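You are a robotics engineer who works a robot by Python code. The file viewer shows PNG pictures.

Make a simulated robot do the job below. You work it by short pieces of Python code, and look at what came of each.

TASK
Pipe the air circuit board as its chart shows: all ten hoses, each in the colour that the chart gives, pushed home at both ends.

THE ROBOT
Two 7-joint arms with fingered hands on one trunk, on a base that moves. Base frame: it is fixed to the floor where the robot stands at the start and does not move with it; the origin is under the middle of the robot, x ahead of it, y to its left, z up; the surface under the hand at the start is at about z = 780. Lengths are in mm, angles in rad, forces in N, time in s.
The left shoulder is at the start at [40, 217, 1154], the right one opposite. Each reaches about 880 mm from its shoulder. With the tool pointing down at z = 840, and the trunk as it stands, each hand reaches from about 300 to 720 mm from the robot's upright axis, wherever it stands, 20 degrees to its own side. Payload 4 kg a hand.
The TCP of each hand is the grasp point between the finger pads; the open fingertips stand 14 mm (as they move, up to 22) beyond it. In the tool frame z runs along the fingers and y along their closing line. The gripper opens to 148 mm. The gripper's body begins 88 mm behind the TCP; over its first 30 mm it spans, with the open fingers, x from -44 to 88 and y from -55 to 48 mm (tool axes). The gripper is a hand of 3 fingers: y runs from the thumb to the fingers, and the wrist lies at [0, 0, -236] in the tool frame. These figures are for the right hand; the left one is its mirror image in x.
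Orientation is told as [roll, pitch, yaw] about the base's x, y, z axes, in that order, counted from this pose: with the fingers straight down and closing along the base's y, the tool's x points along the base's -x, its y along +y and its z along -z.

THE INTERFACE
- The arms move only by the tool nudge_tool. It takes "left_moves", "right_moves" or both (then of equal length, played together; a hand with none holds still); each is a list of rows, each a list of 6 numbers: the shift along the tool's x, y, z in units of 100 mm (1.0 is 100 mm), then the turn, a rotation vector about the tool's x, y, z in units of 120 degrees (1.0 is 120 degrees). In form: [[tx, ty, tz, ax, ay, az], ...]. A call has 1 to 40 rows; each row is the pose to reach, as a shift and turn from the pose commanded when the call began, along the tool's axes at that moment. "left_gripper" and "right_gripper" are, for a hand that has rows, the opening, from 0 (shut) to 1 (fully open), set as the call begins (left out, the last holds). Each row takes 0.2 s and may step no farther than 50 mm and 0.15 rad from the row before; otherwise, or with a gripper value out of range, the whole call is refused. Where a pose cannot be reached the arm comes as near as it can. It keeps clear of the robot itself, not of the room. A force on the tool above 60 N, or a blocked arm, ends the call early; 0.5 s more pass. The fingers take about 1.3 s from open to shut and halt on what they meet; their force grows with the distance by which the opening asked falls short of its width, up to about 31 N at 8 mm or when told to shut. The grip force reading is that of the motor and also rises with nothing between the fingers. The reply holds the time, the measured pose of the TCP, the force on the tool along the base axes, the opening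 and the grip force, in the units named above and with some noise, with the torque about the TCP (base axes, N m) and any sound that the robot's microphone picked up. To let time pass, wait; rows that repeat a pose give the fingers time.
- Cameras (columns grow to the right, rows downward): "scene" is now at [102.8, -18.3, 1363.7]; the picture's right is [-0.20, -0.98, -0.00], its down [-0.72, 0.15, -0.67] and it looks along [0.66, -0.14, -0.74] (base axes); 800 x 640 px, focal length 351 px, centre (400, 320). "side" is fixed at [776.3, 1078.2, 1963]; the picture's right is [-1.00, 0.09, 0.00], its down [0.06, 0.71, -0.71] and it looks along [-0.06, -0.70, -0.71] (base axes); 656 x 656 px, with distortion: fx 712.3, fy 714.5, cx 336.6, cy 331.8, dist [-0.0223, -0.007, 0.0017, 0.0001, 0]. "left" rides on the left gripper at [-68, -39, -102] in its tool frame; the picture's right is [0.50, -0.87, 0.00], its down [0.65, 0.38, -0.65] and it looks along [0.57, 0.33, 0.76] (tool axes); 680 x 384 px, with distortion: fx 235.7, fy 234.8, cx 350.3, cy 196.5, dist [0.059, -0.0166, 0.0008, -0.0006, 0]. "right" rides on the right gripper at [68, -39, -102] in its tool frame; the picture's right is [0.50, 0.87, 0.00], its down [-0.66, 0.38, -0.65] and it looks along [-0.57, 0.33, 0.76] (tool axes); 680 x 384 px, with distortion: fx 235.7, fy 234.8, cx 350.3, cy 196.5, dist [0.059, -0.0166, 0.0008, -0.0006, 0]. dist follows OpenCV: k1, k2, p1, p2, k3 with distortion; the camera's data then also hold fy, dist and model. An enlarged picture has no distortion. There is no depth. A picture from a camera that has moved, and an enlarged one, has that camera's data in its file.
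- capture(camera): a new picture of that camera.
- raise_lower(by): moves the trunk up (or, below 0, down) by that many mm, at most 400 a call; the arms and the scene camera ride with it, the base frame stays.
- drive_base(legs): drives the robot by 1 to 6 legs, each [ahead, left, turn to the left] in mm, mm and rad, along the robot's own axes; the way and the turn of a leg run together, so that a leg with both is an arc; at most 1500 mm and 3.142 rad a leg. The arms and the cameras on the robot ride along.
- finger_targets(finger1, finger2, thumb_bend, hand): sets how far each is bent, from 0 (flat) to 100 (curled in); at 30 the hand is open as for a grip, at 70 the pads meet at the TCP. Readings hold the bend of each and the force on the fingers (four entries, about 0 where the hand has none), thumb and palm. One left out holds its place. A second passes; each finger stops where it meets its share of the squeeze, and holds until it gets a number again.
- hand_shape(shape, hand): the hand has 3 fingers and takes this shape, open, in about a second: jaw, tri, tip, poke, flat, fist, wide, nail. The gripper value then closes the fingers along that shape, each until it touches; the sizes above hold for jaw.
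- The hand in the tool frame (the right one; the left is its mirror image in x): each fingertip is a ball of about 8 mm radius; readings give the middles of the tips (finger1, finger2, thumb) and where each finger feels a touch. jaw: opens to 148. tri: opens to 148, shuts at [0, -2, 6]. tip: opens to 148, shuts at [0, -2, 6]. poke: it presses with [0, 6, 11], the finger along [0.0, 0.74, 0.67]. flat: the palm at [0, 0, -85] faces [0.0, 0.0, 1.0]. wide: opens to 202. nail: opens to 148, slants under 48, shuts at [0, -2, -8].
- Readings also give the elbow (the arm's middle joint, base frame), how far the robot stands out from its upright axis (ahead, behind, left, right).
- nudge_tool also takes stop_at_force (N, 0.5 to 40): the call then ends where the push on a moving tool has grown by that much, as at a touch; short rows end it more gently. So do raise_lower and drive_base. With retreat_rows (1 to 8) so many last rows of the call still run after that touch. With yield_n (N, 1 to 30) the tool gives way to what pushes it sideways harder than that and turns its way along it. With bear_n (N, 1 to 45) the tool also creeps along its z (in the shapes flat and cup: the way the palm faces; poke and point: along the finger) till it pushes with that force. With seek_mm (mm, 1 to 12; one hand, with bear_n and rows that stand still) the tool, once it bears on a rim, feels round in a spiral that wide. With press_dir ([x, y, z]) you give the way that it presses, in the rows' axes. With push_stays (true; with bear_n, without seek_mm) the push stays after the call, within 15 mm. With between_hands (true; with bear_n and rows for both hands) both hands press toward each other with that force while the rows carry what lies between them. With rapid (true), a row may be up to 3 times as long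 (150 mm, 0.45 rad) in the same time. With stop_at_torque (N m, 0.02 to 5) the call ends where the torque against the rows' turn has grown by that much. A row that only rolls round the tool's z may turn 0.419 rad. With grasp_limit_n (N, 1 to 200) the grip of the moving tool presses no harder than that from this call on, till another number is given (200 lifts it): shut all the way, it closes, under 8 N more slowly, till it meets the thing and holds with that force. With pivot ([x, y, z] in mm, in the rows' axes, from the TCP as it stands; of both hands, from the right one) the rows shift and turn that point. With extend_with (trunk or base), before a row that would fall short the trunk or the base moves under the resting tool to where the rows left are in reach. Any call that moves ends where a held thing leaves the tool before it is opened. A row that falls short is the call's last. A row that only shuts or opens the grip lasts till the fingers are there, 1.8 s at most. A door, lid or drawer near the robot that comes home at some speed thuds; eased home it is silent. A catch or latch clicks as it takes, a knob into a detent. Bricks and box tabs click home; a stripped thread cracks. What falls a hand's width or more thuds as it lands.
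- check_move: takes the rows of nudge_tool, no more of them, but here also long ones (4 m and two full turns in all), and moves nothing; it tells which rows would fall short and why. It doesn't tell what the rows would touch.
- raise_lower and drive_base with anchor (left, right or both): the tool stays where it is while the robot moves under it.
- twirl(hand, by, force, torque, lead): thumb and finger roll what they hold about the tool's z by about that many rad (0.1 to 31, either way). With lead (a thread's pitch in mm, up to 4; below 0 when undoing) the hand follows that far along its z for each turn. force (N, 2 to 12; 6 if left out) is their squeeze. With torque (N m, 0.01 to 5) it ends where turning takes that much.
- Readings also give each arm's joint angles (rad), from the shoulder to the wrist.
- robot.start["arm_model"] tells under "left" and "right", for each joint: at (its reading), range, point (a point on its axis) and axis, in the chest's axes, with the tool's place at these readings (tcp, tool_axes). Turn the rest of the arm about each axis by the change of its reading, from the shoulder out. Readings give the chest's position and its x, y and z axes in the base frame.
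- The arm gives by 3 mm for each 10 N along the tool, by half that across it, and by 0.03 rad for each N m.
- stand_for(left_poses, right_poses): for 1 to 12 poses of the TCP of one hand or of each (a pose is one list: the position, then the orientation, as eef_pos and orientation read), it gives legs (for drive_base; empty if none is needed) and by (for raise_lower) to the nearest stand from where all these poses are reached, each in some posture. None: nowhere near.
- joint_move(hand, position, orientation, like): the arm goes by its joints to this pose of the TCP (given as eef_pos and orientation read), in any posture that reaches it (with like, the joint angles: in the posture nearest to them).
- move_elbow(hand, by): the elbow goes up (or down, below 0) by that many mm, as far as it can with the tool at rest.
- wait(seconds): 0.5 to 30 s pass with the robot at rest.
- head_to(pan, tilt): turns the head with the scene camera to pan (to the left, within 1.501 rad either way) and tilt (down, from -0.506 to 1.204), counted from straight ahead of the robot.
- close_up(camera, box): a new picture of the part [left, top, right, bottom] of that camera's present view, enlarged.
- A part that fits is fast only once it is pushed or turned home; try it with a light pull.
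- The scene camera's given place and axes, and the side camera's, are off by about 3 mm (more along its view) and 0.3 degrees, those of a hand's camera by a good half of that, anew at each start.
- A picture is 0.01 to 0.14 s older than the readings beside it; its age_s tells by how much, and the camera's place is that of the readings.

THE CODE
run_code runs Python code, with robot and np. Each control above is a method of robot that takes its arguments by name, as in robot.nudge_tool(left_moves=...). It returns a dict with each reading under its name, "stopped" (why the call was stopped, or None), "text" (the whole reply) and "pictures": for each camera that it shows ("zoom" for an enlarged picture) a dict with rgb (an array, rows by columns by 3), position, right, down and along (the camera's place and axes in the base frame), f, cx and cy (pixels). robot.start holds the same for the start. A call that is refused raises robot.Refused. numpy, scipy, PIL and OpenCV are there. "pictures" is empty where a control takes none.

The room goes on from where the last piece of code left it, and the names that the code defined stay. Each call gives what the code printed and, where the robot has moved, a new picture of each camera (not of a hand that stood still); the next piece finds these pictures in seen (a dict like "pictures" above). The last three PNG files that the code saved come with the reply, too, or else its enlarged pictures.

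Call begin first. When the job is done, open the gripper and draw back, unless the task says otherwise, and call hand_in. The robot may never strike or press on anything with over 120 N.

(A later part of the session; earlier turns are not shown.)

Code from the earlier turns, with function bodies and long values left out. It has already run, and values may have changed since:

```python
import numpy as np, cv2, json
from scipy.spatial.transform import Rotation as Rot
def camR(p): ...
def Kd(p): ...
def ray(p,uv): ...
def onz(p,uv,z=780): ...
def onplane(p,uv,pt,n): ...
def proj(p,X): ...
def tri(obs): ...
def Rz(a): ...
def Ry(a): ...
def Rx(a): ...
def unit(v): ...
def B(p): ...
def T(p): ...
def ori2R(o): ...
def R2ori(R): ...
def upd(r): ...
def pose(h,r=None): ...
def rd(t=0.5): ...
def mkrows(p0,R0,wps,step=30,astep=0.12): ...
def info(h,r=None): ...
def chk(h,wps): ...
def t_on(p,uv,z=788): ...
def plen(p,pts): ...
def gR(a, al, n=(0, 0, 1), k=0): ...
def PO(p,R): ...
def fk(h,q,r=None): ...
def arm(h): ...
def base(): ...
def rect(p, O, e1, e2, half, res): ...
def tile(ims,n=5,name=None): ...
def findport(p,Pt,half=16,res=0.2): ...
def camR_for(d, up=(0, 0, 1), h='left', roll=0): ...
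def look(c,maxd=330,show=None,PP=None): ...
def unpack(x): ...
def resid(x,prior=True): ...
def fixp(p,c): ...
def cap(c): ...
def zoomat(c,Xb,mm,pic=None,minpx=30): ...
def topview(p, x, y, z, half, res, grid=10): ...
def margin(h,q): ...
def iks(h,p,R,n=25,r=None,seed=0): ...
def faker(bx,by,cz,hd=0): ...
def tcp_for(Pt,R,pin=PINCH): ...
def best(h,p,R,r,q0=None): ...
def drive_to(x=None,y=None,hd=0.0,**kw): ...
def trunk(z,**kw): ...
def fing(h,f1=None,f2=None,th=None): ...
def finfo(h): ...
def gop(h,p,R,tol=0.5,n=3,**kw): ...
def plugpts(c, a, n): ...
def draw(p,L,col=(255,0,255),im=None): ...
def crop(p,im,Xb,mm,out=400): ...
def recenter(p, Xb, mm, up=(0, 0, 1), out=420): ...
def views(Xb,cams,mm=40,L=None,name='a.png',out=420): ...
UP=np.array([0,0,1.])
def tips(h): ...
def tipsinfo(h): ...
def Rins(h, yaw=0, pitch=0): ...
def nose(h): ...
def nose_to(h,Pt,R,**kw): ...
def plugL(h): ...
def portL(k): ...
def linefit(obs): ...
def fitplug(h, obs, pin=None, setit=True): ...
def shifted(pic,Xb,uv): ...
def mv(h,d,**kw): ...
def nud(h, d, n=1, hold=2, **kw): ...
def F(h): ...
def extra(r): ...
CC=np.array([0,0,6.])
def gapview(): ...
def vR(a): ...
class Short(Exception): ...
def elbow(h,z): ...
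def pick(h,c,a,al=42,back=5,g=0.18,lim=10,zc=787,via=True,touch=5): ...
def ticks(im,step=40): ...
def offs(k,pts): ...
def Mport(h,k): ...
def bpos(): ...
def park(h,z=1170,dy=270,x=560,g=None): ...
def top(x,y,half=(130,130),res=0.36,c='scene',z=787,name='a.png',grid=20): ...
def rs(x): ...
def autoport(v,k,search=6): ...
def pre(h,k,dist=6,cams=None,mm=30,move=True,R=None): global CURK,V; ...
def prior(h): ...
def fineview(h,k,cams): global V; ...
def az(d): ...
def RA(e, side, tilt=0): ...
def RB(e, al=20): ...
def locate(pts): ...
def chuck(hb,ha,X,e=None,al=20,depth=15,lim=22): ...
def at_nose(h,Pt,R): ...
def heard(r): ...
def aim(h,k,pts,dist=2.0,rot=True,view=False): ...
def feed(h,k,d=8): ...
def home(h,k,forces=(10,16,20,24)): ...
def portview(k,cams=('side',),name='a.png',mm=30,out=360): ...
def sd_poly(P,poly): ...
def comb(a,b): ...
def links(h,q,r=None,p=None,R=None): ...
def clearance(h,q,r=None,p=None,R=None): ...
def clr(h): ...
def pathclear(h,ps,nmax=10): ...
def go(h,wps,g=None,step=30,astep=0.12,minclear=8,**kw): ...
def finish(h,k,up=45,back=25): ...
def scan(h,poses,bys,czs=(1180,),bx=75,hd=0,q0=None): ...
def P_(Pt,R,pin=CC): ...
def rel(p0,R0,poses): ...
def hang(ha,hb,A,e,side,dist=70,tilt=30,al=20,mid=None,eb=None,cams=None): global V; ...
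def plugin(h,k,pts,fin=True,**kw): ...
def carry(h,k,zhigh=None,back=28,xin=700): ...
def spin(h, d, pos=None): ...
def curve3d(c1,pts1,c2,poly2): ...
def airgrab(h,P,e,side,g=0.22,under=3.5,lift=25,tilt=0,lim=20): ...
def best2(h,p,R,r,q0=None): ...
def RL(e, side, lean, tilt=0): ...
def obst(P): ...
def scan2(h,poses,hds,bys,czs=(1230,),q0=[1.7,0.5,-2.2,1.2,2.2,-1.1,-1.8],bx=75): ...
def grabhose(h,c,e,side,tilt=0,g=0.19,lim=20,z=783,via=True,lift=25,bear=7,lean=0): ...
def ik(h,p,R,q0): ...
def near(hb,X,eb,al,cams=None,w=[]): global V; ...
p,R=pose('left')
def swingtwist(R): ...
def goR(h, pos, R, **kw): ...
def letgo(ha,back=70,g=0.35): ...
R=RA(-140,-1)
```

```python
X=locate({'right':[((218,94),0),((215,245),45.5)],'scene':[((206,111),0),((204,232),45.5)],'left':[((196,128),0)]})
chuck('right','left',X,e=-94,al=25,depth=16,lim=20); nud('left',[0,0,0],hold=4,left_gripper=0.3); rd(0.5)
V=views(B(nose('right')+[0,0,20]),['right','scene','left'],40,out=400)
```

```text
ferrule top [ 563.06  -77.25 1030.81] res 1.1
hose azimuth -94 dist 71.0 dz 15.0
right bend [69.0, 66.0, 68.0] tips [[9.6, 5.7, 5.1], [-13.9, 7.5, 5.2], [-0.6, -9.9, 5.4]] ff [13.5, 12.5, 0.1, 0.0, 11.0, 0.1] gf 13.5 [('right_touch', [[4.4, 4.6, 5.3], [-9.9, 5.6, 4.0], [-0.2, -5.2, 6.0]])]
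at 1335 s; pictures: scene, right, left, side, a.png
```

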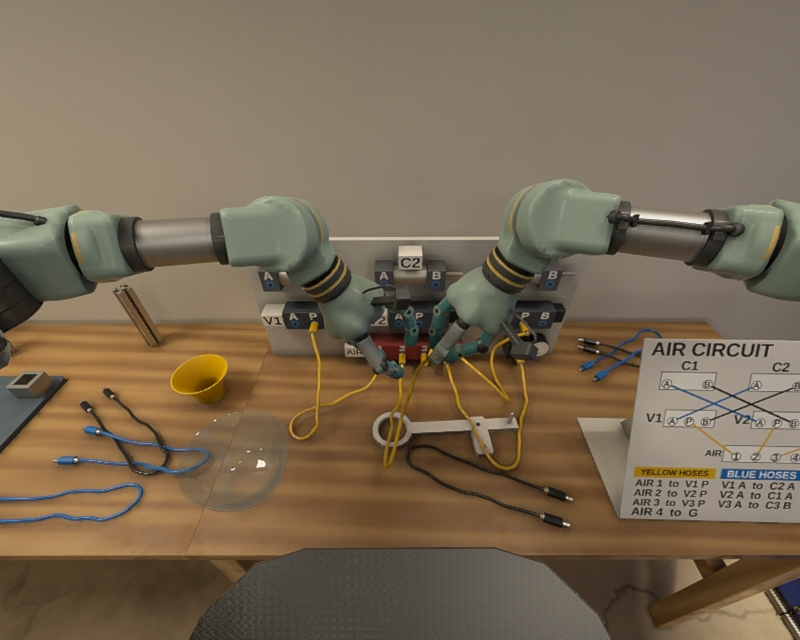

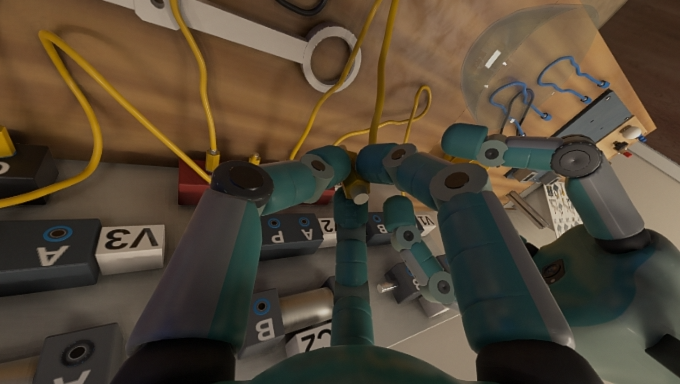

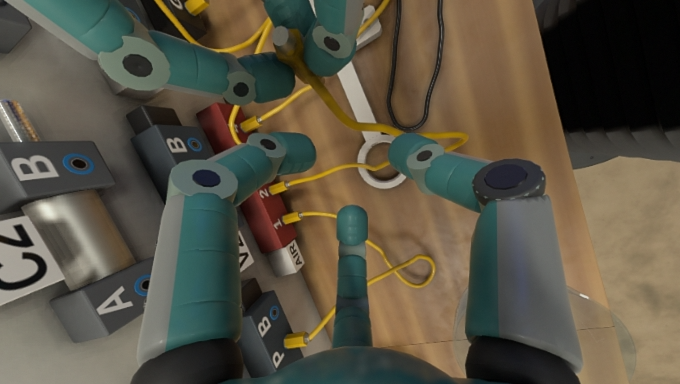

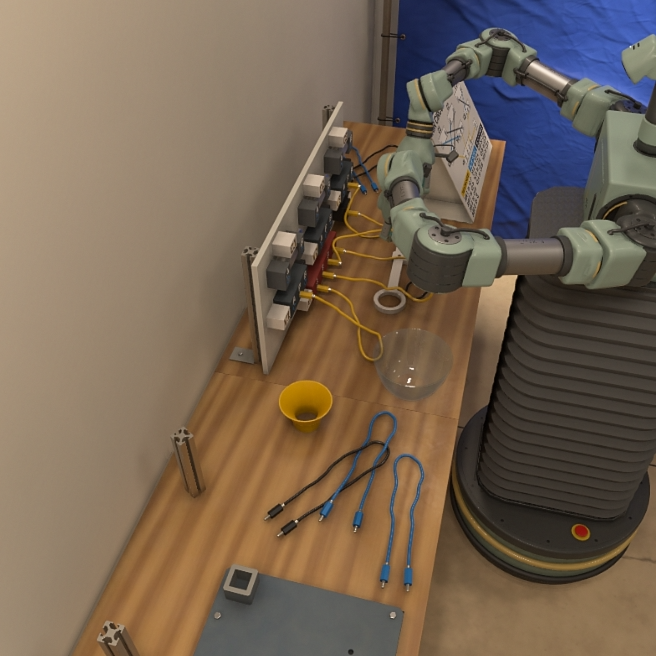

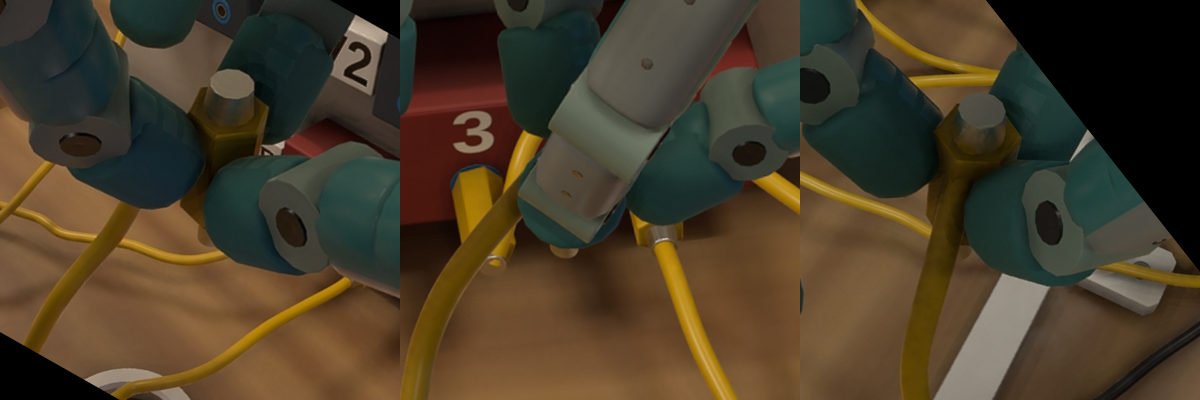

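```python
finfo('right')
H=fitplug('right',[(V['right'],(231,84),46),(V['right'],(208,240),0.4),(V['left'],(181,109),46),(V['scene'],(164,254),0.4)])
print('slant',np.degrees(np.arccos(H['ax'][2])))
def away(ha,back=70):
    p,R=pose(ha); s=1 if ha=='left' else -1; b=bpos(); sw,a=swingtwist(R)
    Rp=Rot.from_rotvec(B(az(s*-45-90))*np.radians(30)).as_matrix()@gR(az(a),90)
    go(ha,[(p-R[:,2]*back,R),(B([490,b[1]+s*380,1160]) if s>0 else B([540,b[1]-300,1190]),Rp)],quiet=True)
away('left'); finfo('right')
carry('right','V2P'); pre('right','V2P',6,cams=['right','side'])
```

```text
right bend [69.0, 67.0, 68.0] tips [[9.6, 5.7, 5.1], [-13.6, 6.3, 4.1], [-0.6, -9.9, 5.4]] ff [12.1, 12.3, 0.0, 0.1, 11.9, 0.0] gf 13.8 [('right_touch', [[5.7, 3.2, 5.7], [-9.9, 4.0, 4.1], [0.1, -5.3, 6.3]])]
nose [-5.83 -6.98 36.25] ax [-0.   -0.25  0.97] world [568.36 -72.21 986.03] [ 0.02  0.18 -0.98] res 0.97
slant 14.693336361421386
right bend [69.0, 67.0, 68.0] tips [[9.6, 5.7, 5.1], [-13.6, 6.3, 4.1], [-0.6, -9.9, 5.4]] ff [12.0, 12.4, 0.1, 0.0, 11.9, 0.0] gf 14.2 [('right_touch', [[6.4, 3.3, 5.4], [-10.0, 4.3, 3.9], [-0.1, -5.2, 6.3]])]
right q [1.478, 0.23, -2.192, 1.901, 0.661, -1.984, -0.312] elbow [ 477. -288. 1139.] wrist [451. -59. 981.]
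right clear {}
right port shift [-4. 12.] 0.78 right port [338. 191.] nose [308. 203.] crimp [ 92. 351.]
side port [ 45. 212.] nose [101. 218.] crimp [457. 274.]
at 1349 s; pictures: scene, right, left, side, a.png
```

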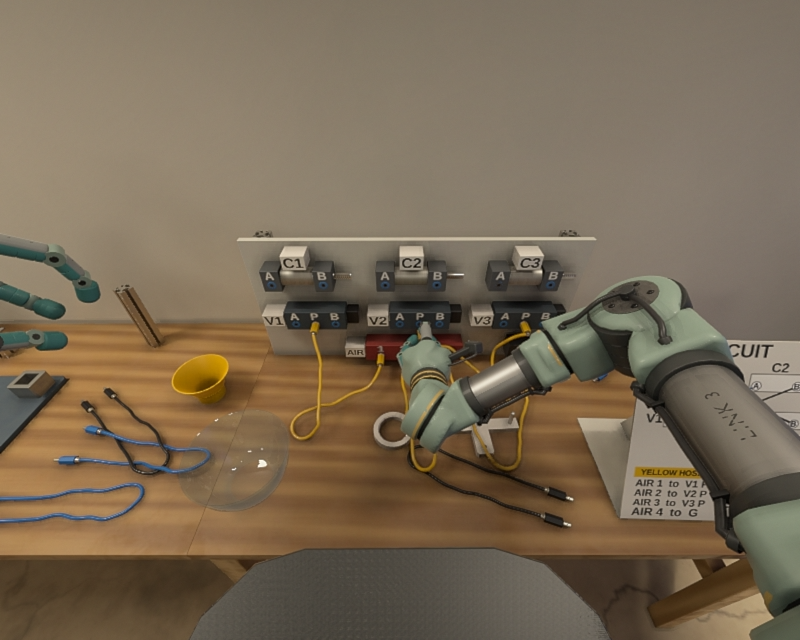

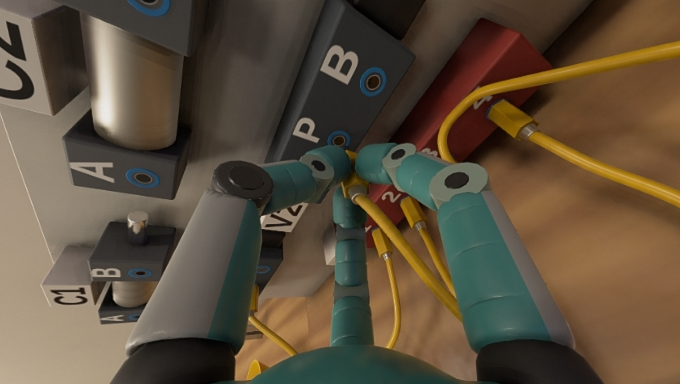

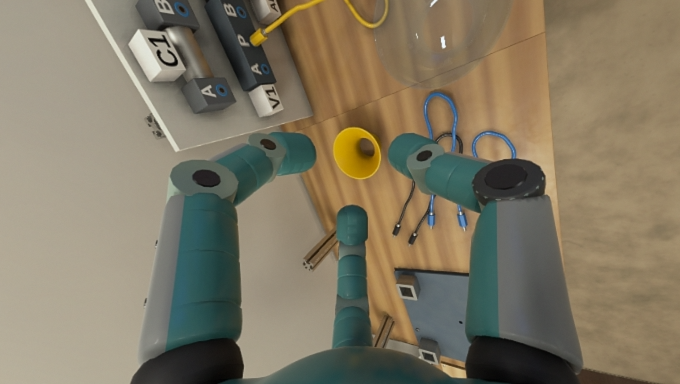

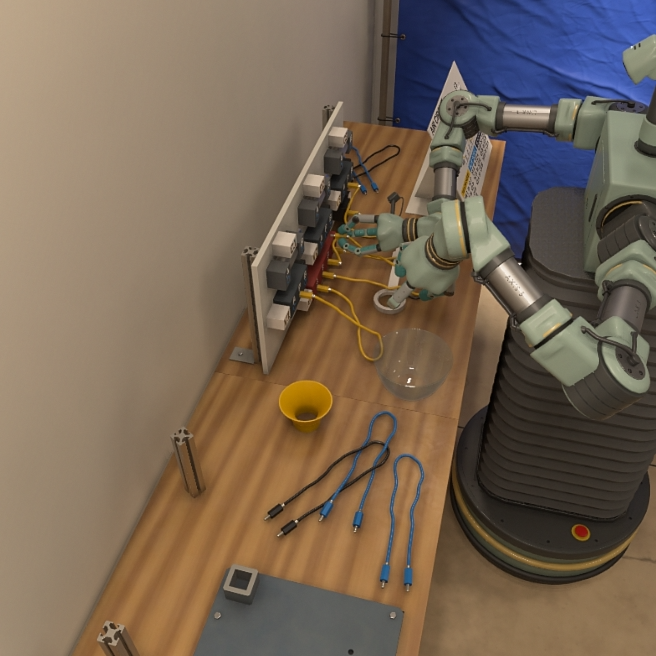

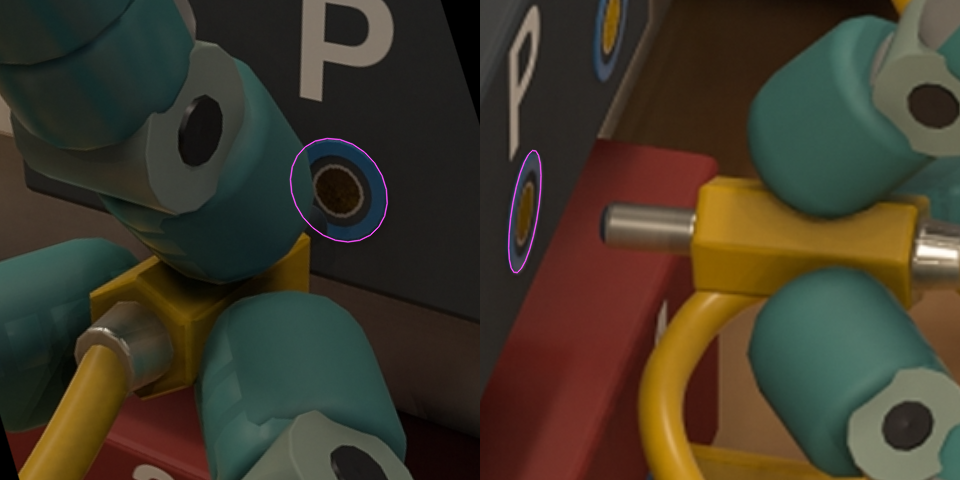

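```python
ok=plugin('right','V2P',{'right':[((313,214),0.4),((104,358),46)],'side':[((125,224),0.4),((216,232),12),((483,254),46)]})
portview('V2P',('side','right'));
```

```text
nose [-4.2  -5.43 34.35] ax [-0.04 -0.21  0.98] world [737.72 -56.84 916.59] [ 1.    0.04 -0.05] res 0.71
tool z [ 0.98 -0.04 -0.21]
right clear {}
feed [ 5.8  1.  -0.4] F [-4.2 -0.   0.1] None []
10 [ 4.1 -0.7  0. ] [-6.3 -0.7  0.6] [-0.01 -0.01 -0.02] None []
16 [10.5  0.1  1. ] [-11.5  -1.2   0.6] [0.03 0.03 0.03] None ['heard: snap']
snap True
pull [ 4.9  0.9 -0.2]
held True F after [-0.1 -0.3  0.4]
at 1362 s; pictures: scene, right, side, a.png
```

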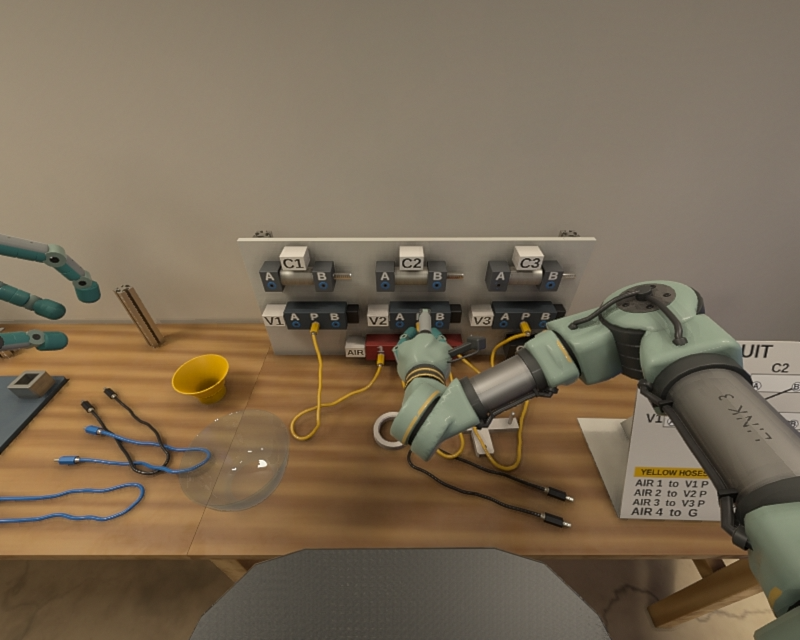

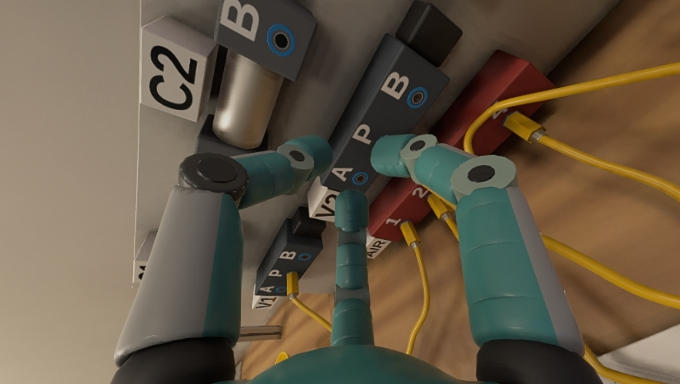

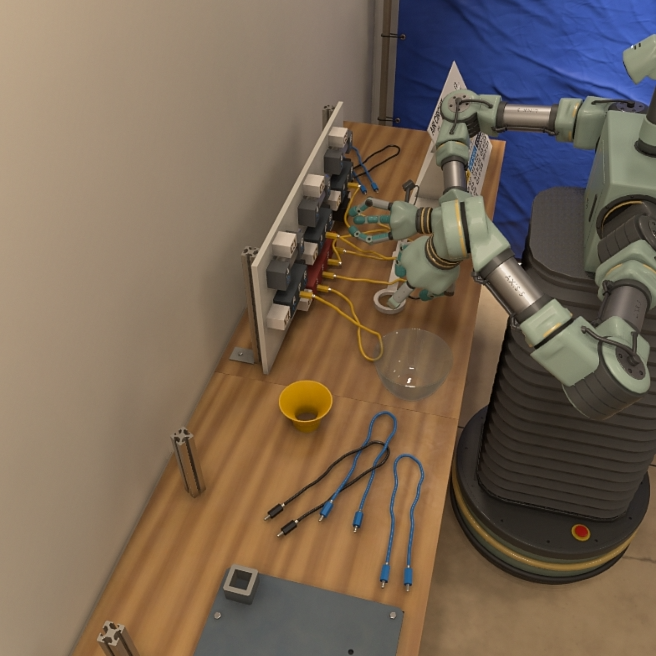

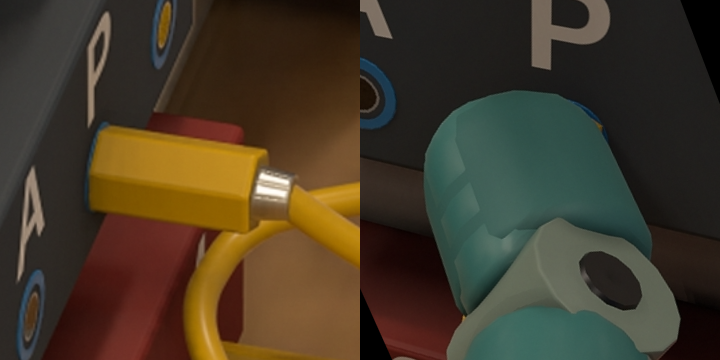

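```python
park('right',dy=270)
drive_to(75,400); 
top(540,540,(230,180),0.5,name='a.png');top(560,480,(150,130),0.35,c='side',name='b.png');
```

```text
base [ 76.  405.4] 0.011 chest z 1189.0
at 1369 s; pictures: scene, right, left, side, a.png, b.png
```

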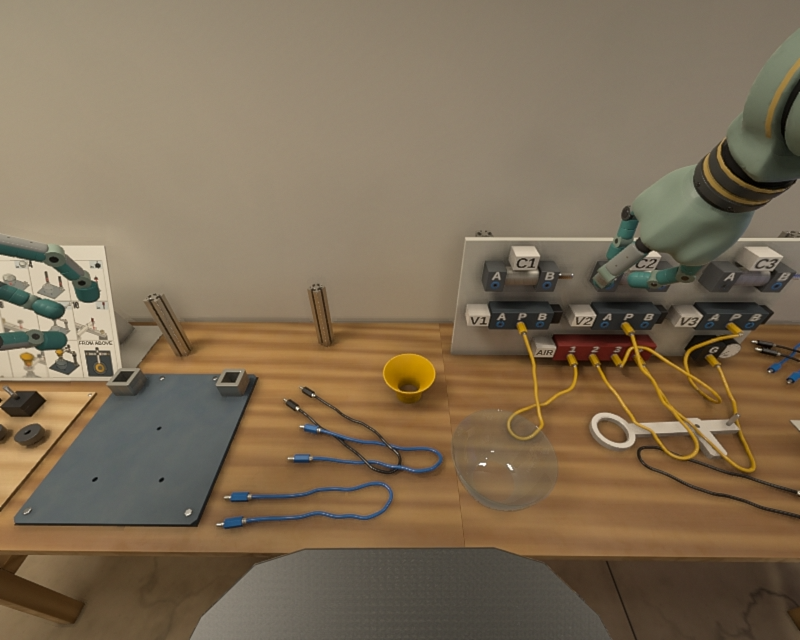

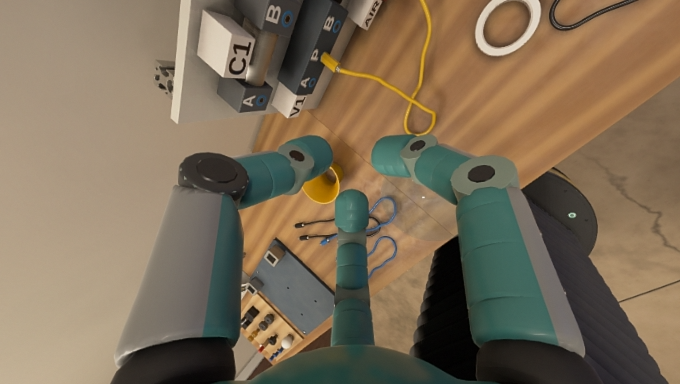

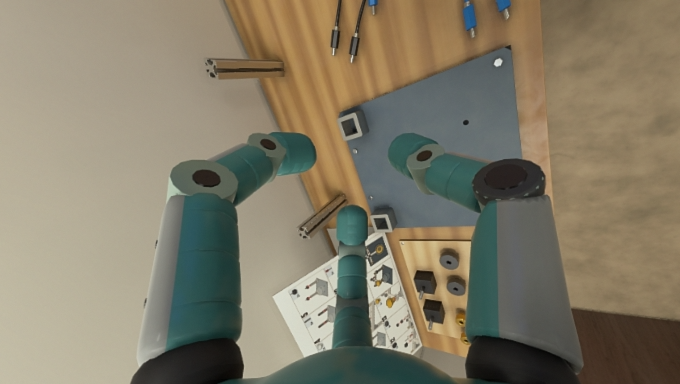

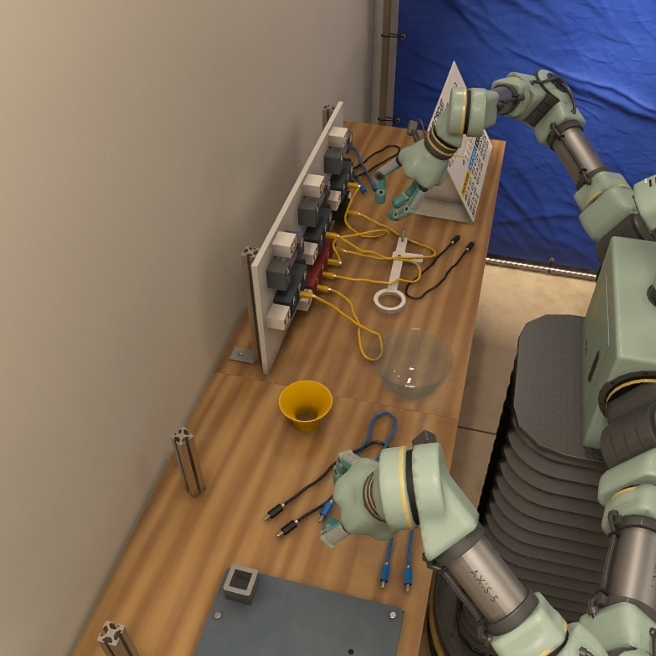

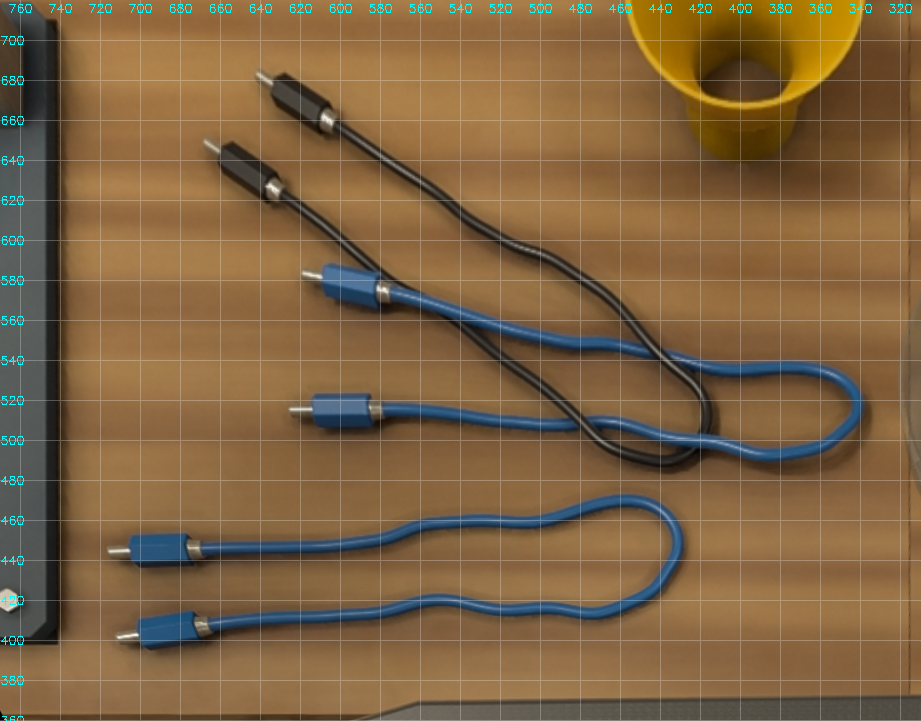

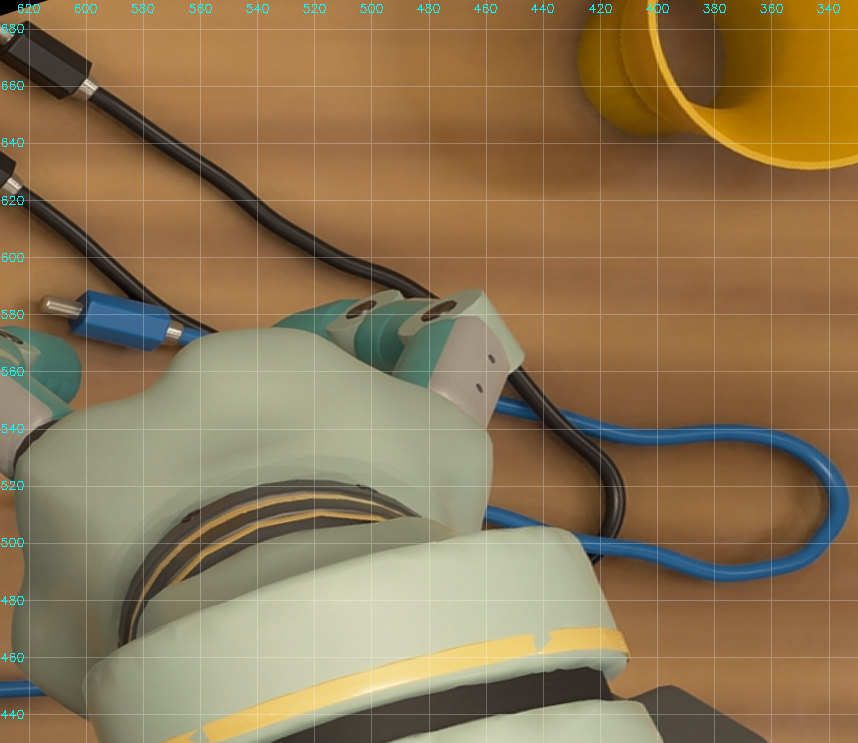

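```python
RLf=RA(52,-1); RRt=RA(88,1)
scan('left',[P_([612,535,783],RLf)],[405]); scan('right',[P_([538,385,783],RRt)],[405],q0=np.array([1.7,0,-2.0,1.5,2.1,-1.3,1.8]))
goR('left',[610,580,980],RLf,g=0.19); go('left',[(tcp_for([612,535,890],RLf,CC),RLf)],quiet=True); arm('left'); clr('left')
top(600,520,(90,90),0.27,c='left',name='a.png');
```

```text
left 405 1180 ok m0.59 q7 -2.4 elz 1142 funnel (50, 'body')
right 405 1180 ok m0.58 q7 1.9 elz 1142 bowl (33, 'body')
left q [1.26, 0.431, -1.251, 1.543, 2.028, -2.164, -2.026] elbow [ 441.  759. 1096.] wrist [ 608.  539. 1134.]
left clear {}
at 1380 s; pictures: scene, left, side, a.png
```

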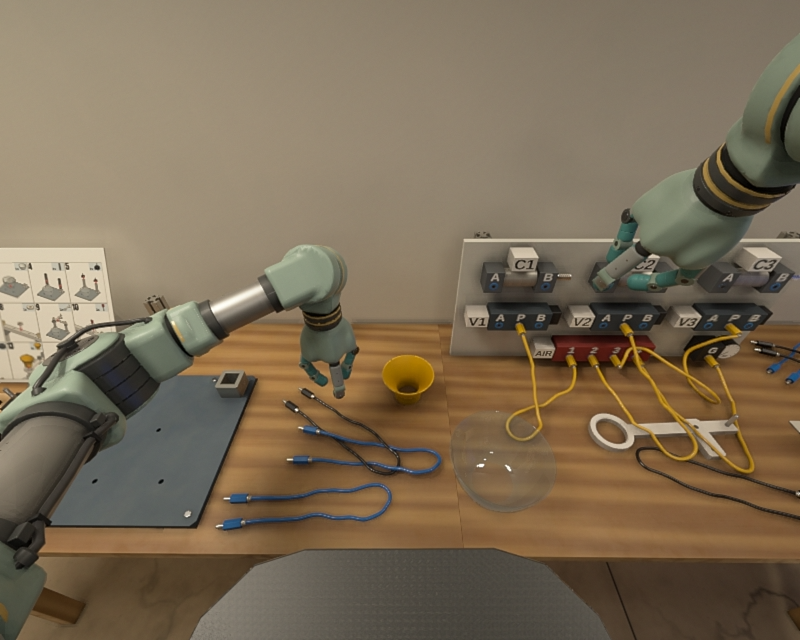

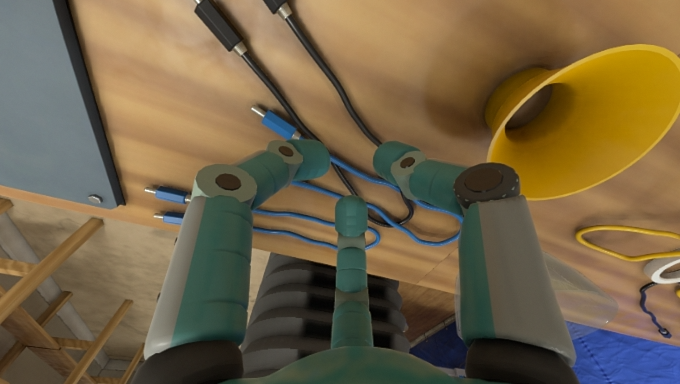

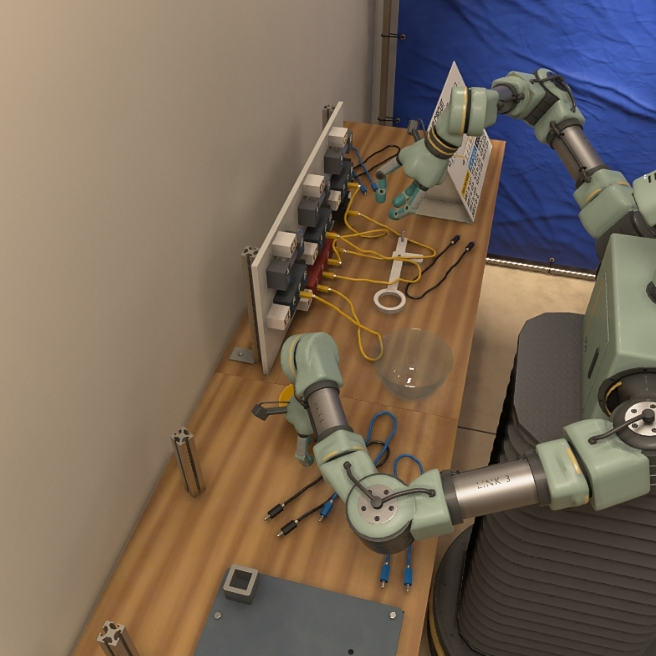

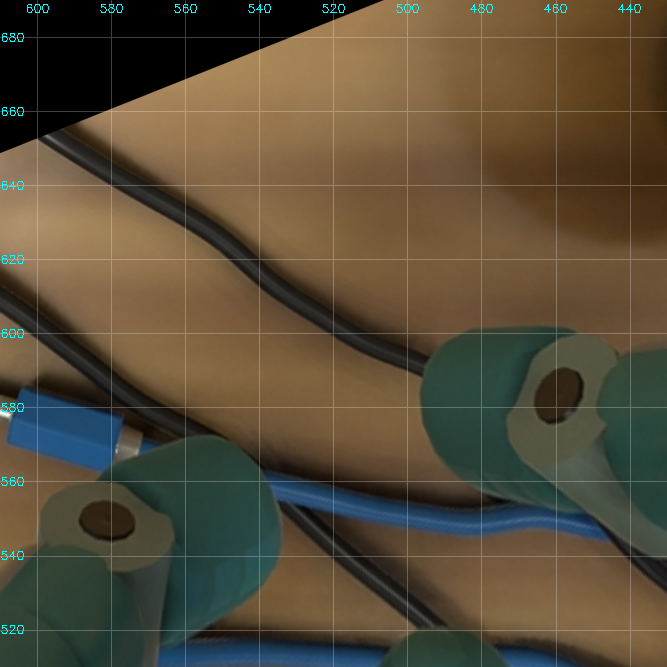

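```python
elbow('left',1200)
grabhose('left',(609,533),55,-1,via=False,lift=4)
goR('right',[545,300,1010],RRt,g=0.19); go('right',[(tcp_for([538,385,900],RRt,CC),RRt)],quiet=True); arm('right'); clr('right')
top(530,390,(80,80),0.27,c='right',name='a.png');
```

```text
left q [1.602, 0.447, -1.794, 1.546, 2.084, -1.625, -2.241] elbow [ 453.  763. 1191.] wrist [ 608.  538. 1135.]
left clear {'funnel': (64, 'body')}
down: tips [[609.4, 555.6, 788.6], [587.8, 524.3, 788.3], [627.3, 520.1, 789.3]] F [0.1 0.2 5.5] [4.0, 4.5, 0.0, 0.1, 0.0, 0.0]
shut z [788.7 789.5 788. ] [0.2 0.3 7.4]
left clear {'funnel': (54, 'body')}
tips [[-9.5, 5.9, 6.8], [6.1, 4.3, 6.0], [0.5, -7.1, 7.6]] w 0.0 None
right q [1.904, 0.168, -2.213, 1.763, 2.14, -1.121, 1.756] elbow [ 470.  163. 1299.] wrist [ 535.  387. 1145.]
right clear {}
at 1402 s; pictures: scene, right, left, side, a.png
```

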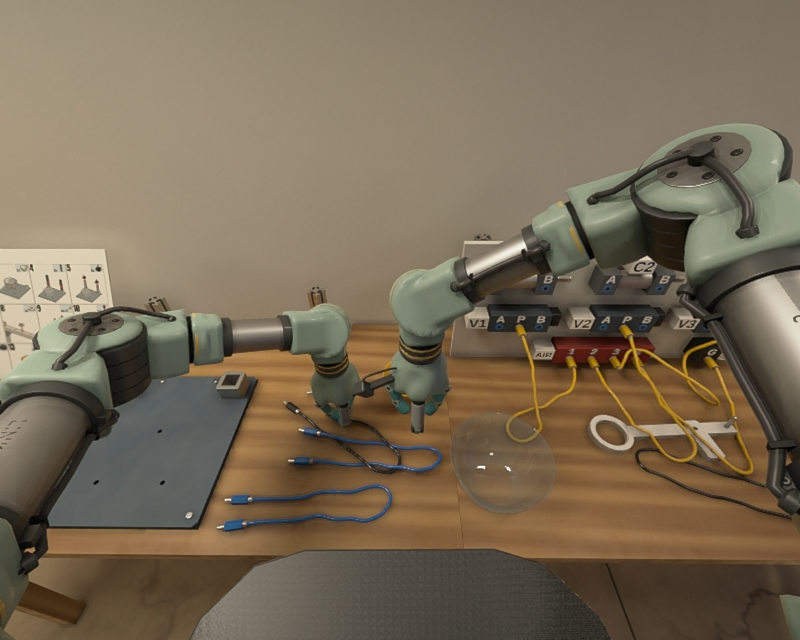

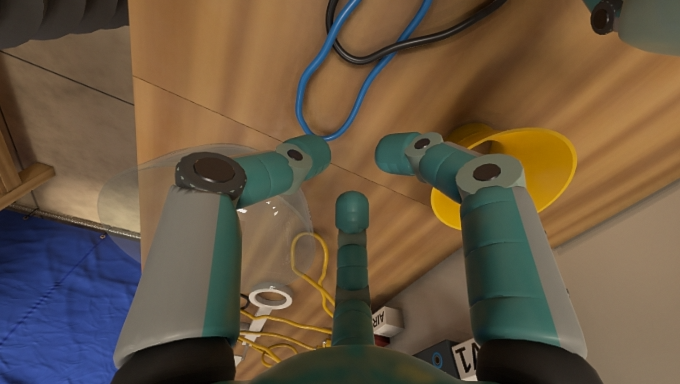

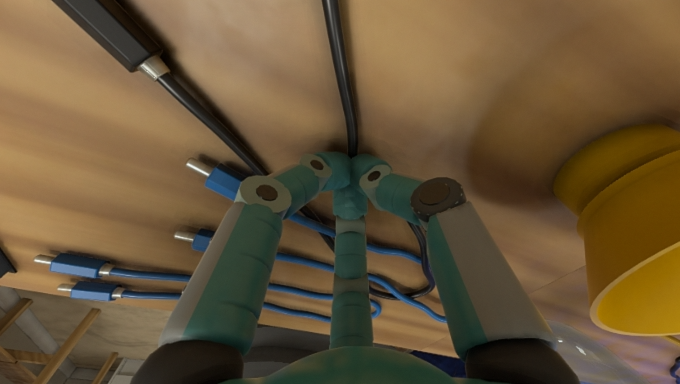

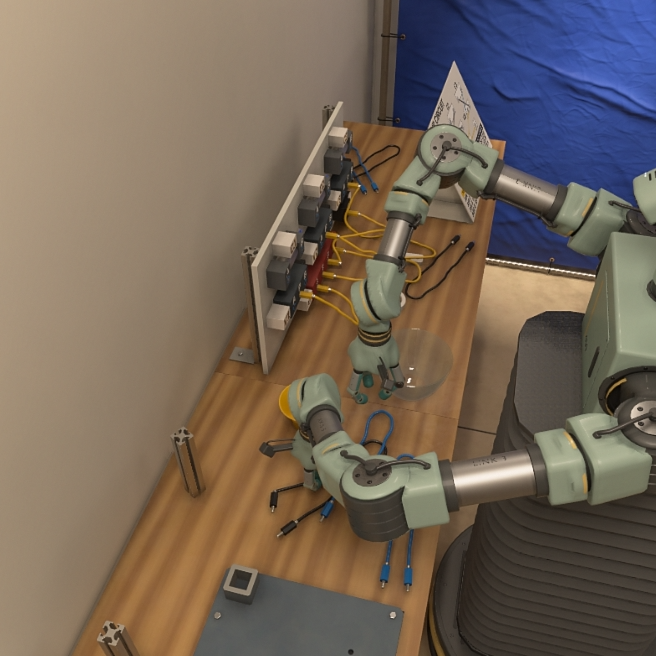

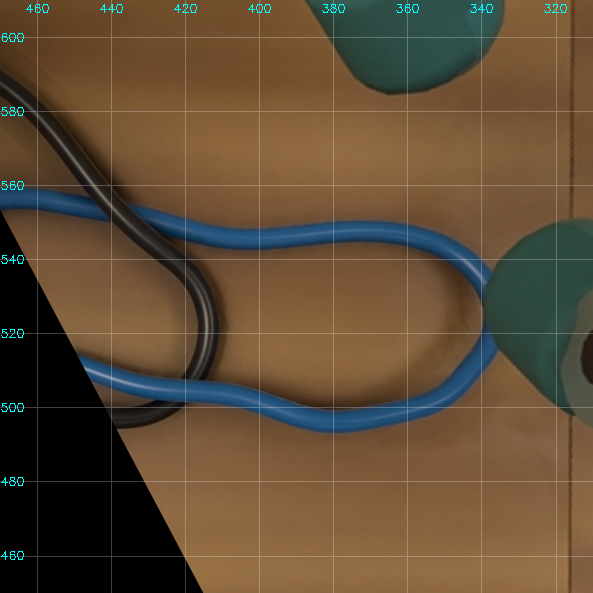

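```python
grabhose('right',(548,386),92,1,via=False,lift=15)
R=RA(92,1); go('right',[(B([575,345,840]),R),(B([590,300,900]),R)],quiet=True,step=8); clr('right'); info('left')
V=views(B([550,430,820]),['right','scene','side'],150,out=400)
```

```text
right clear {'bowl': (49, 'body'), 'funnel': (55, 'body')}
down: tips [[558.4, 404.1, 787.8], [559.9, 365.7, 788.4], [525.2, 384.4, 788.2]] F [-0.1 -0.1  5.5] [1.1, 2.3, 0.0, 0.1, 3.8, 0.1]
shut z [791.2 790.7 791.3] [0.3 0.  8.5]
right clear {'bowl': (41, 'body'), 'funnel': (46, 'body')}
tips [[5.5, 3.7, 7.0], [-3.9, 4.3, 5.7], [-0.3, -5.7, 7.0]] w 0.0 None
right clear {}
left T [607.8 535.2 797.1] z [ 0.01 -0.01 -1.  ] y [-0.82  0.58 -0.01] F [-0.4  0.6  1.5] w 0.0 gf 20.5 stop None
at 1417 s; pictures: scene, right, side, a.png
```

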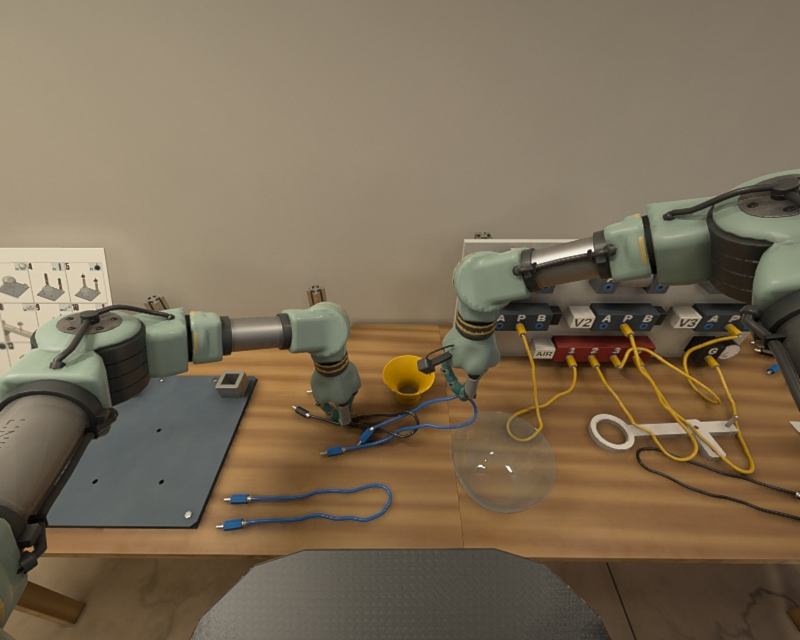

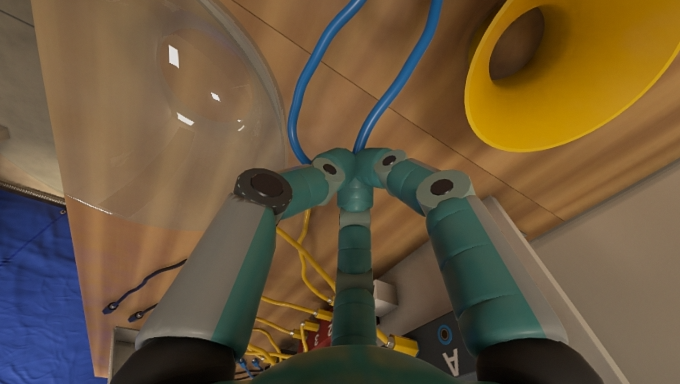

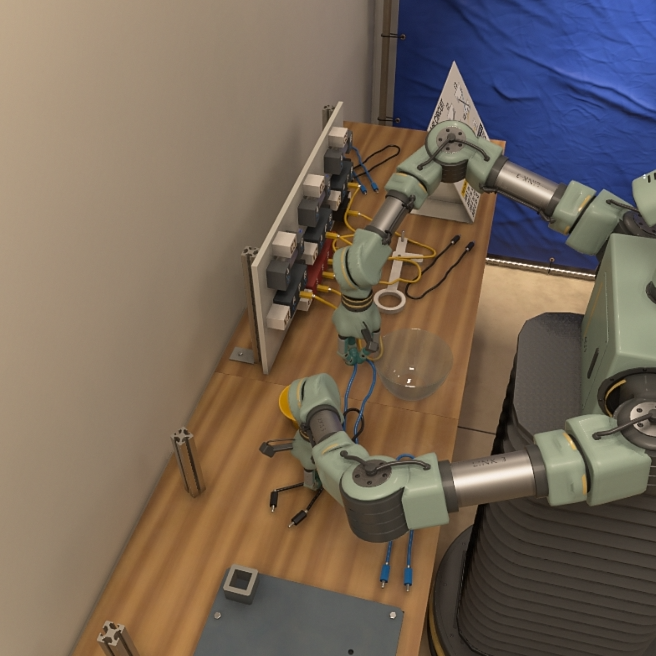

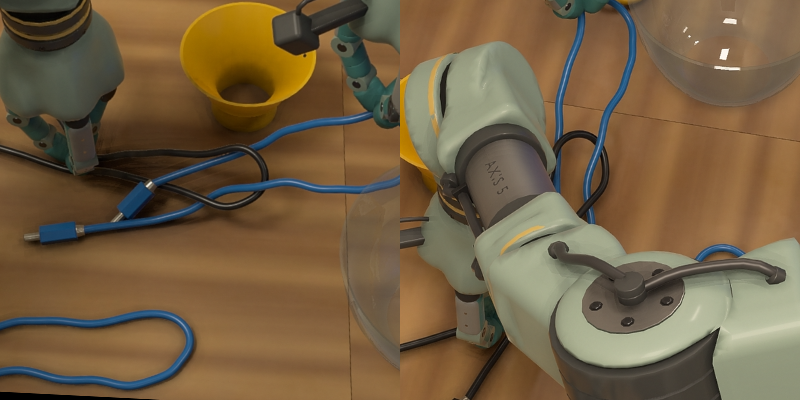

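```python
R=RA(92,1); go('right',[(B([590,220,960]),RA(92,1,8)),(B([585,150,1010]),RA(92,1,15))],quiet=True,step=8); clr('right')
V=views(B([560,360,850]),['right','scene','side'],170,out=400)
```

```text
right clear {}
at 1423 s; pictures: scene, right, side, a.png
```

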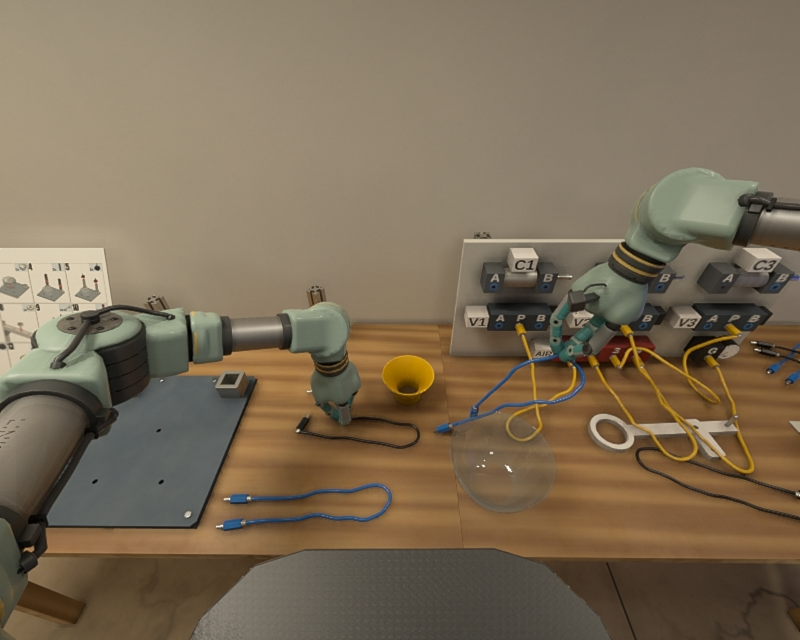

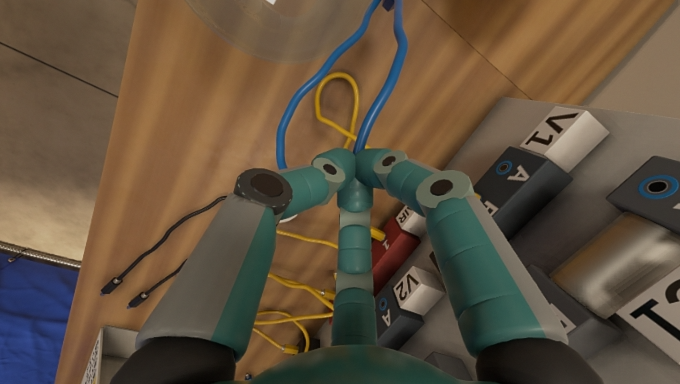

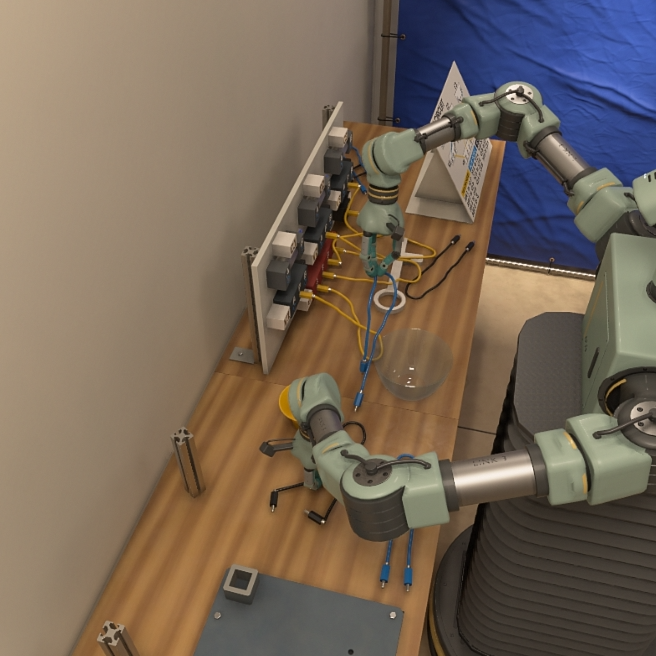

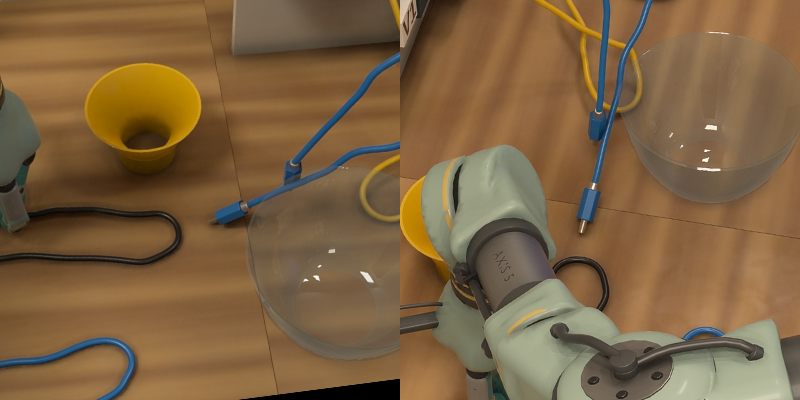

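```python
go('right',[(B([590,150,1120]),RA(92,1,25)),(B([570,120,1190]),RA(90,1,30))],quiet=True,step=12); arm('right')
nud('left',[0,0,0],hold=4,left_gripper=0.22); p,R=pose('left'); go('left',[(p+UP*140,R)],quiet=True)
goR('left',[500,720,1130],RB(100,10)); 
drive_to(75,180); rd(1.5); info('right'); info('left')
V=views(B([540,-50,1020]),['right','scene','side'],190,out=400)
```

```text
Traceback (most recent call last):
  File "code181", line 1, in <module>
    go('right',[(B([590,150,1120]),RA(92,1,25)),(B([570,120,1190]),RA(90,1,30))],quiet=True,step=12); arm('right')
    ~~^^^^^^^^^^^^^^^^^^^^^^^^^^^^^^^^^^^^^^^^^^^^^^^^^^^^^^^^^^^^^^^^^^^^^^^^^^^^^^^^^^^^^^^^^^^^^^
  File "code77", line 41, in go
    return _go(h,wps,g=g,step=step,astep=astep,**kw)
  File "code46", line 7, in go
    if 'every row is in reach' not in t: raise Short(t.split('\n')[0])
                                         ^^^^^^^^^^^^^^^^^^^^^^^^^^^^^
Short: right hand would fall short: row 17 (row 17: joint 5 at its end (1 is at the shoulder); short by 13.0 mm and 0.017 rad; another posture of the arm reaches the last pose; with extend_with the robot looks for a place from which the rows are in reach)
at 1423 s; pictures: scene, side
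```

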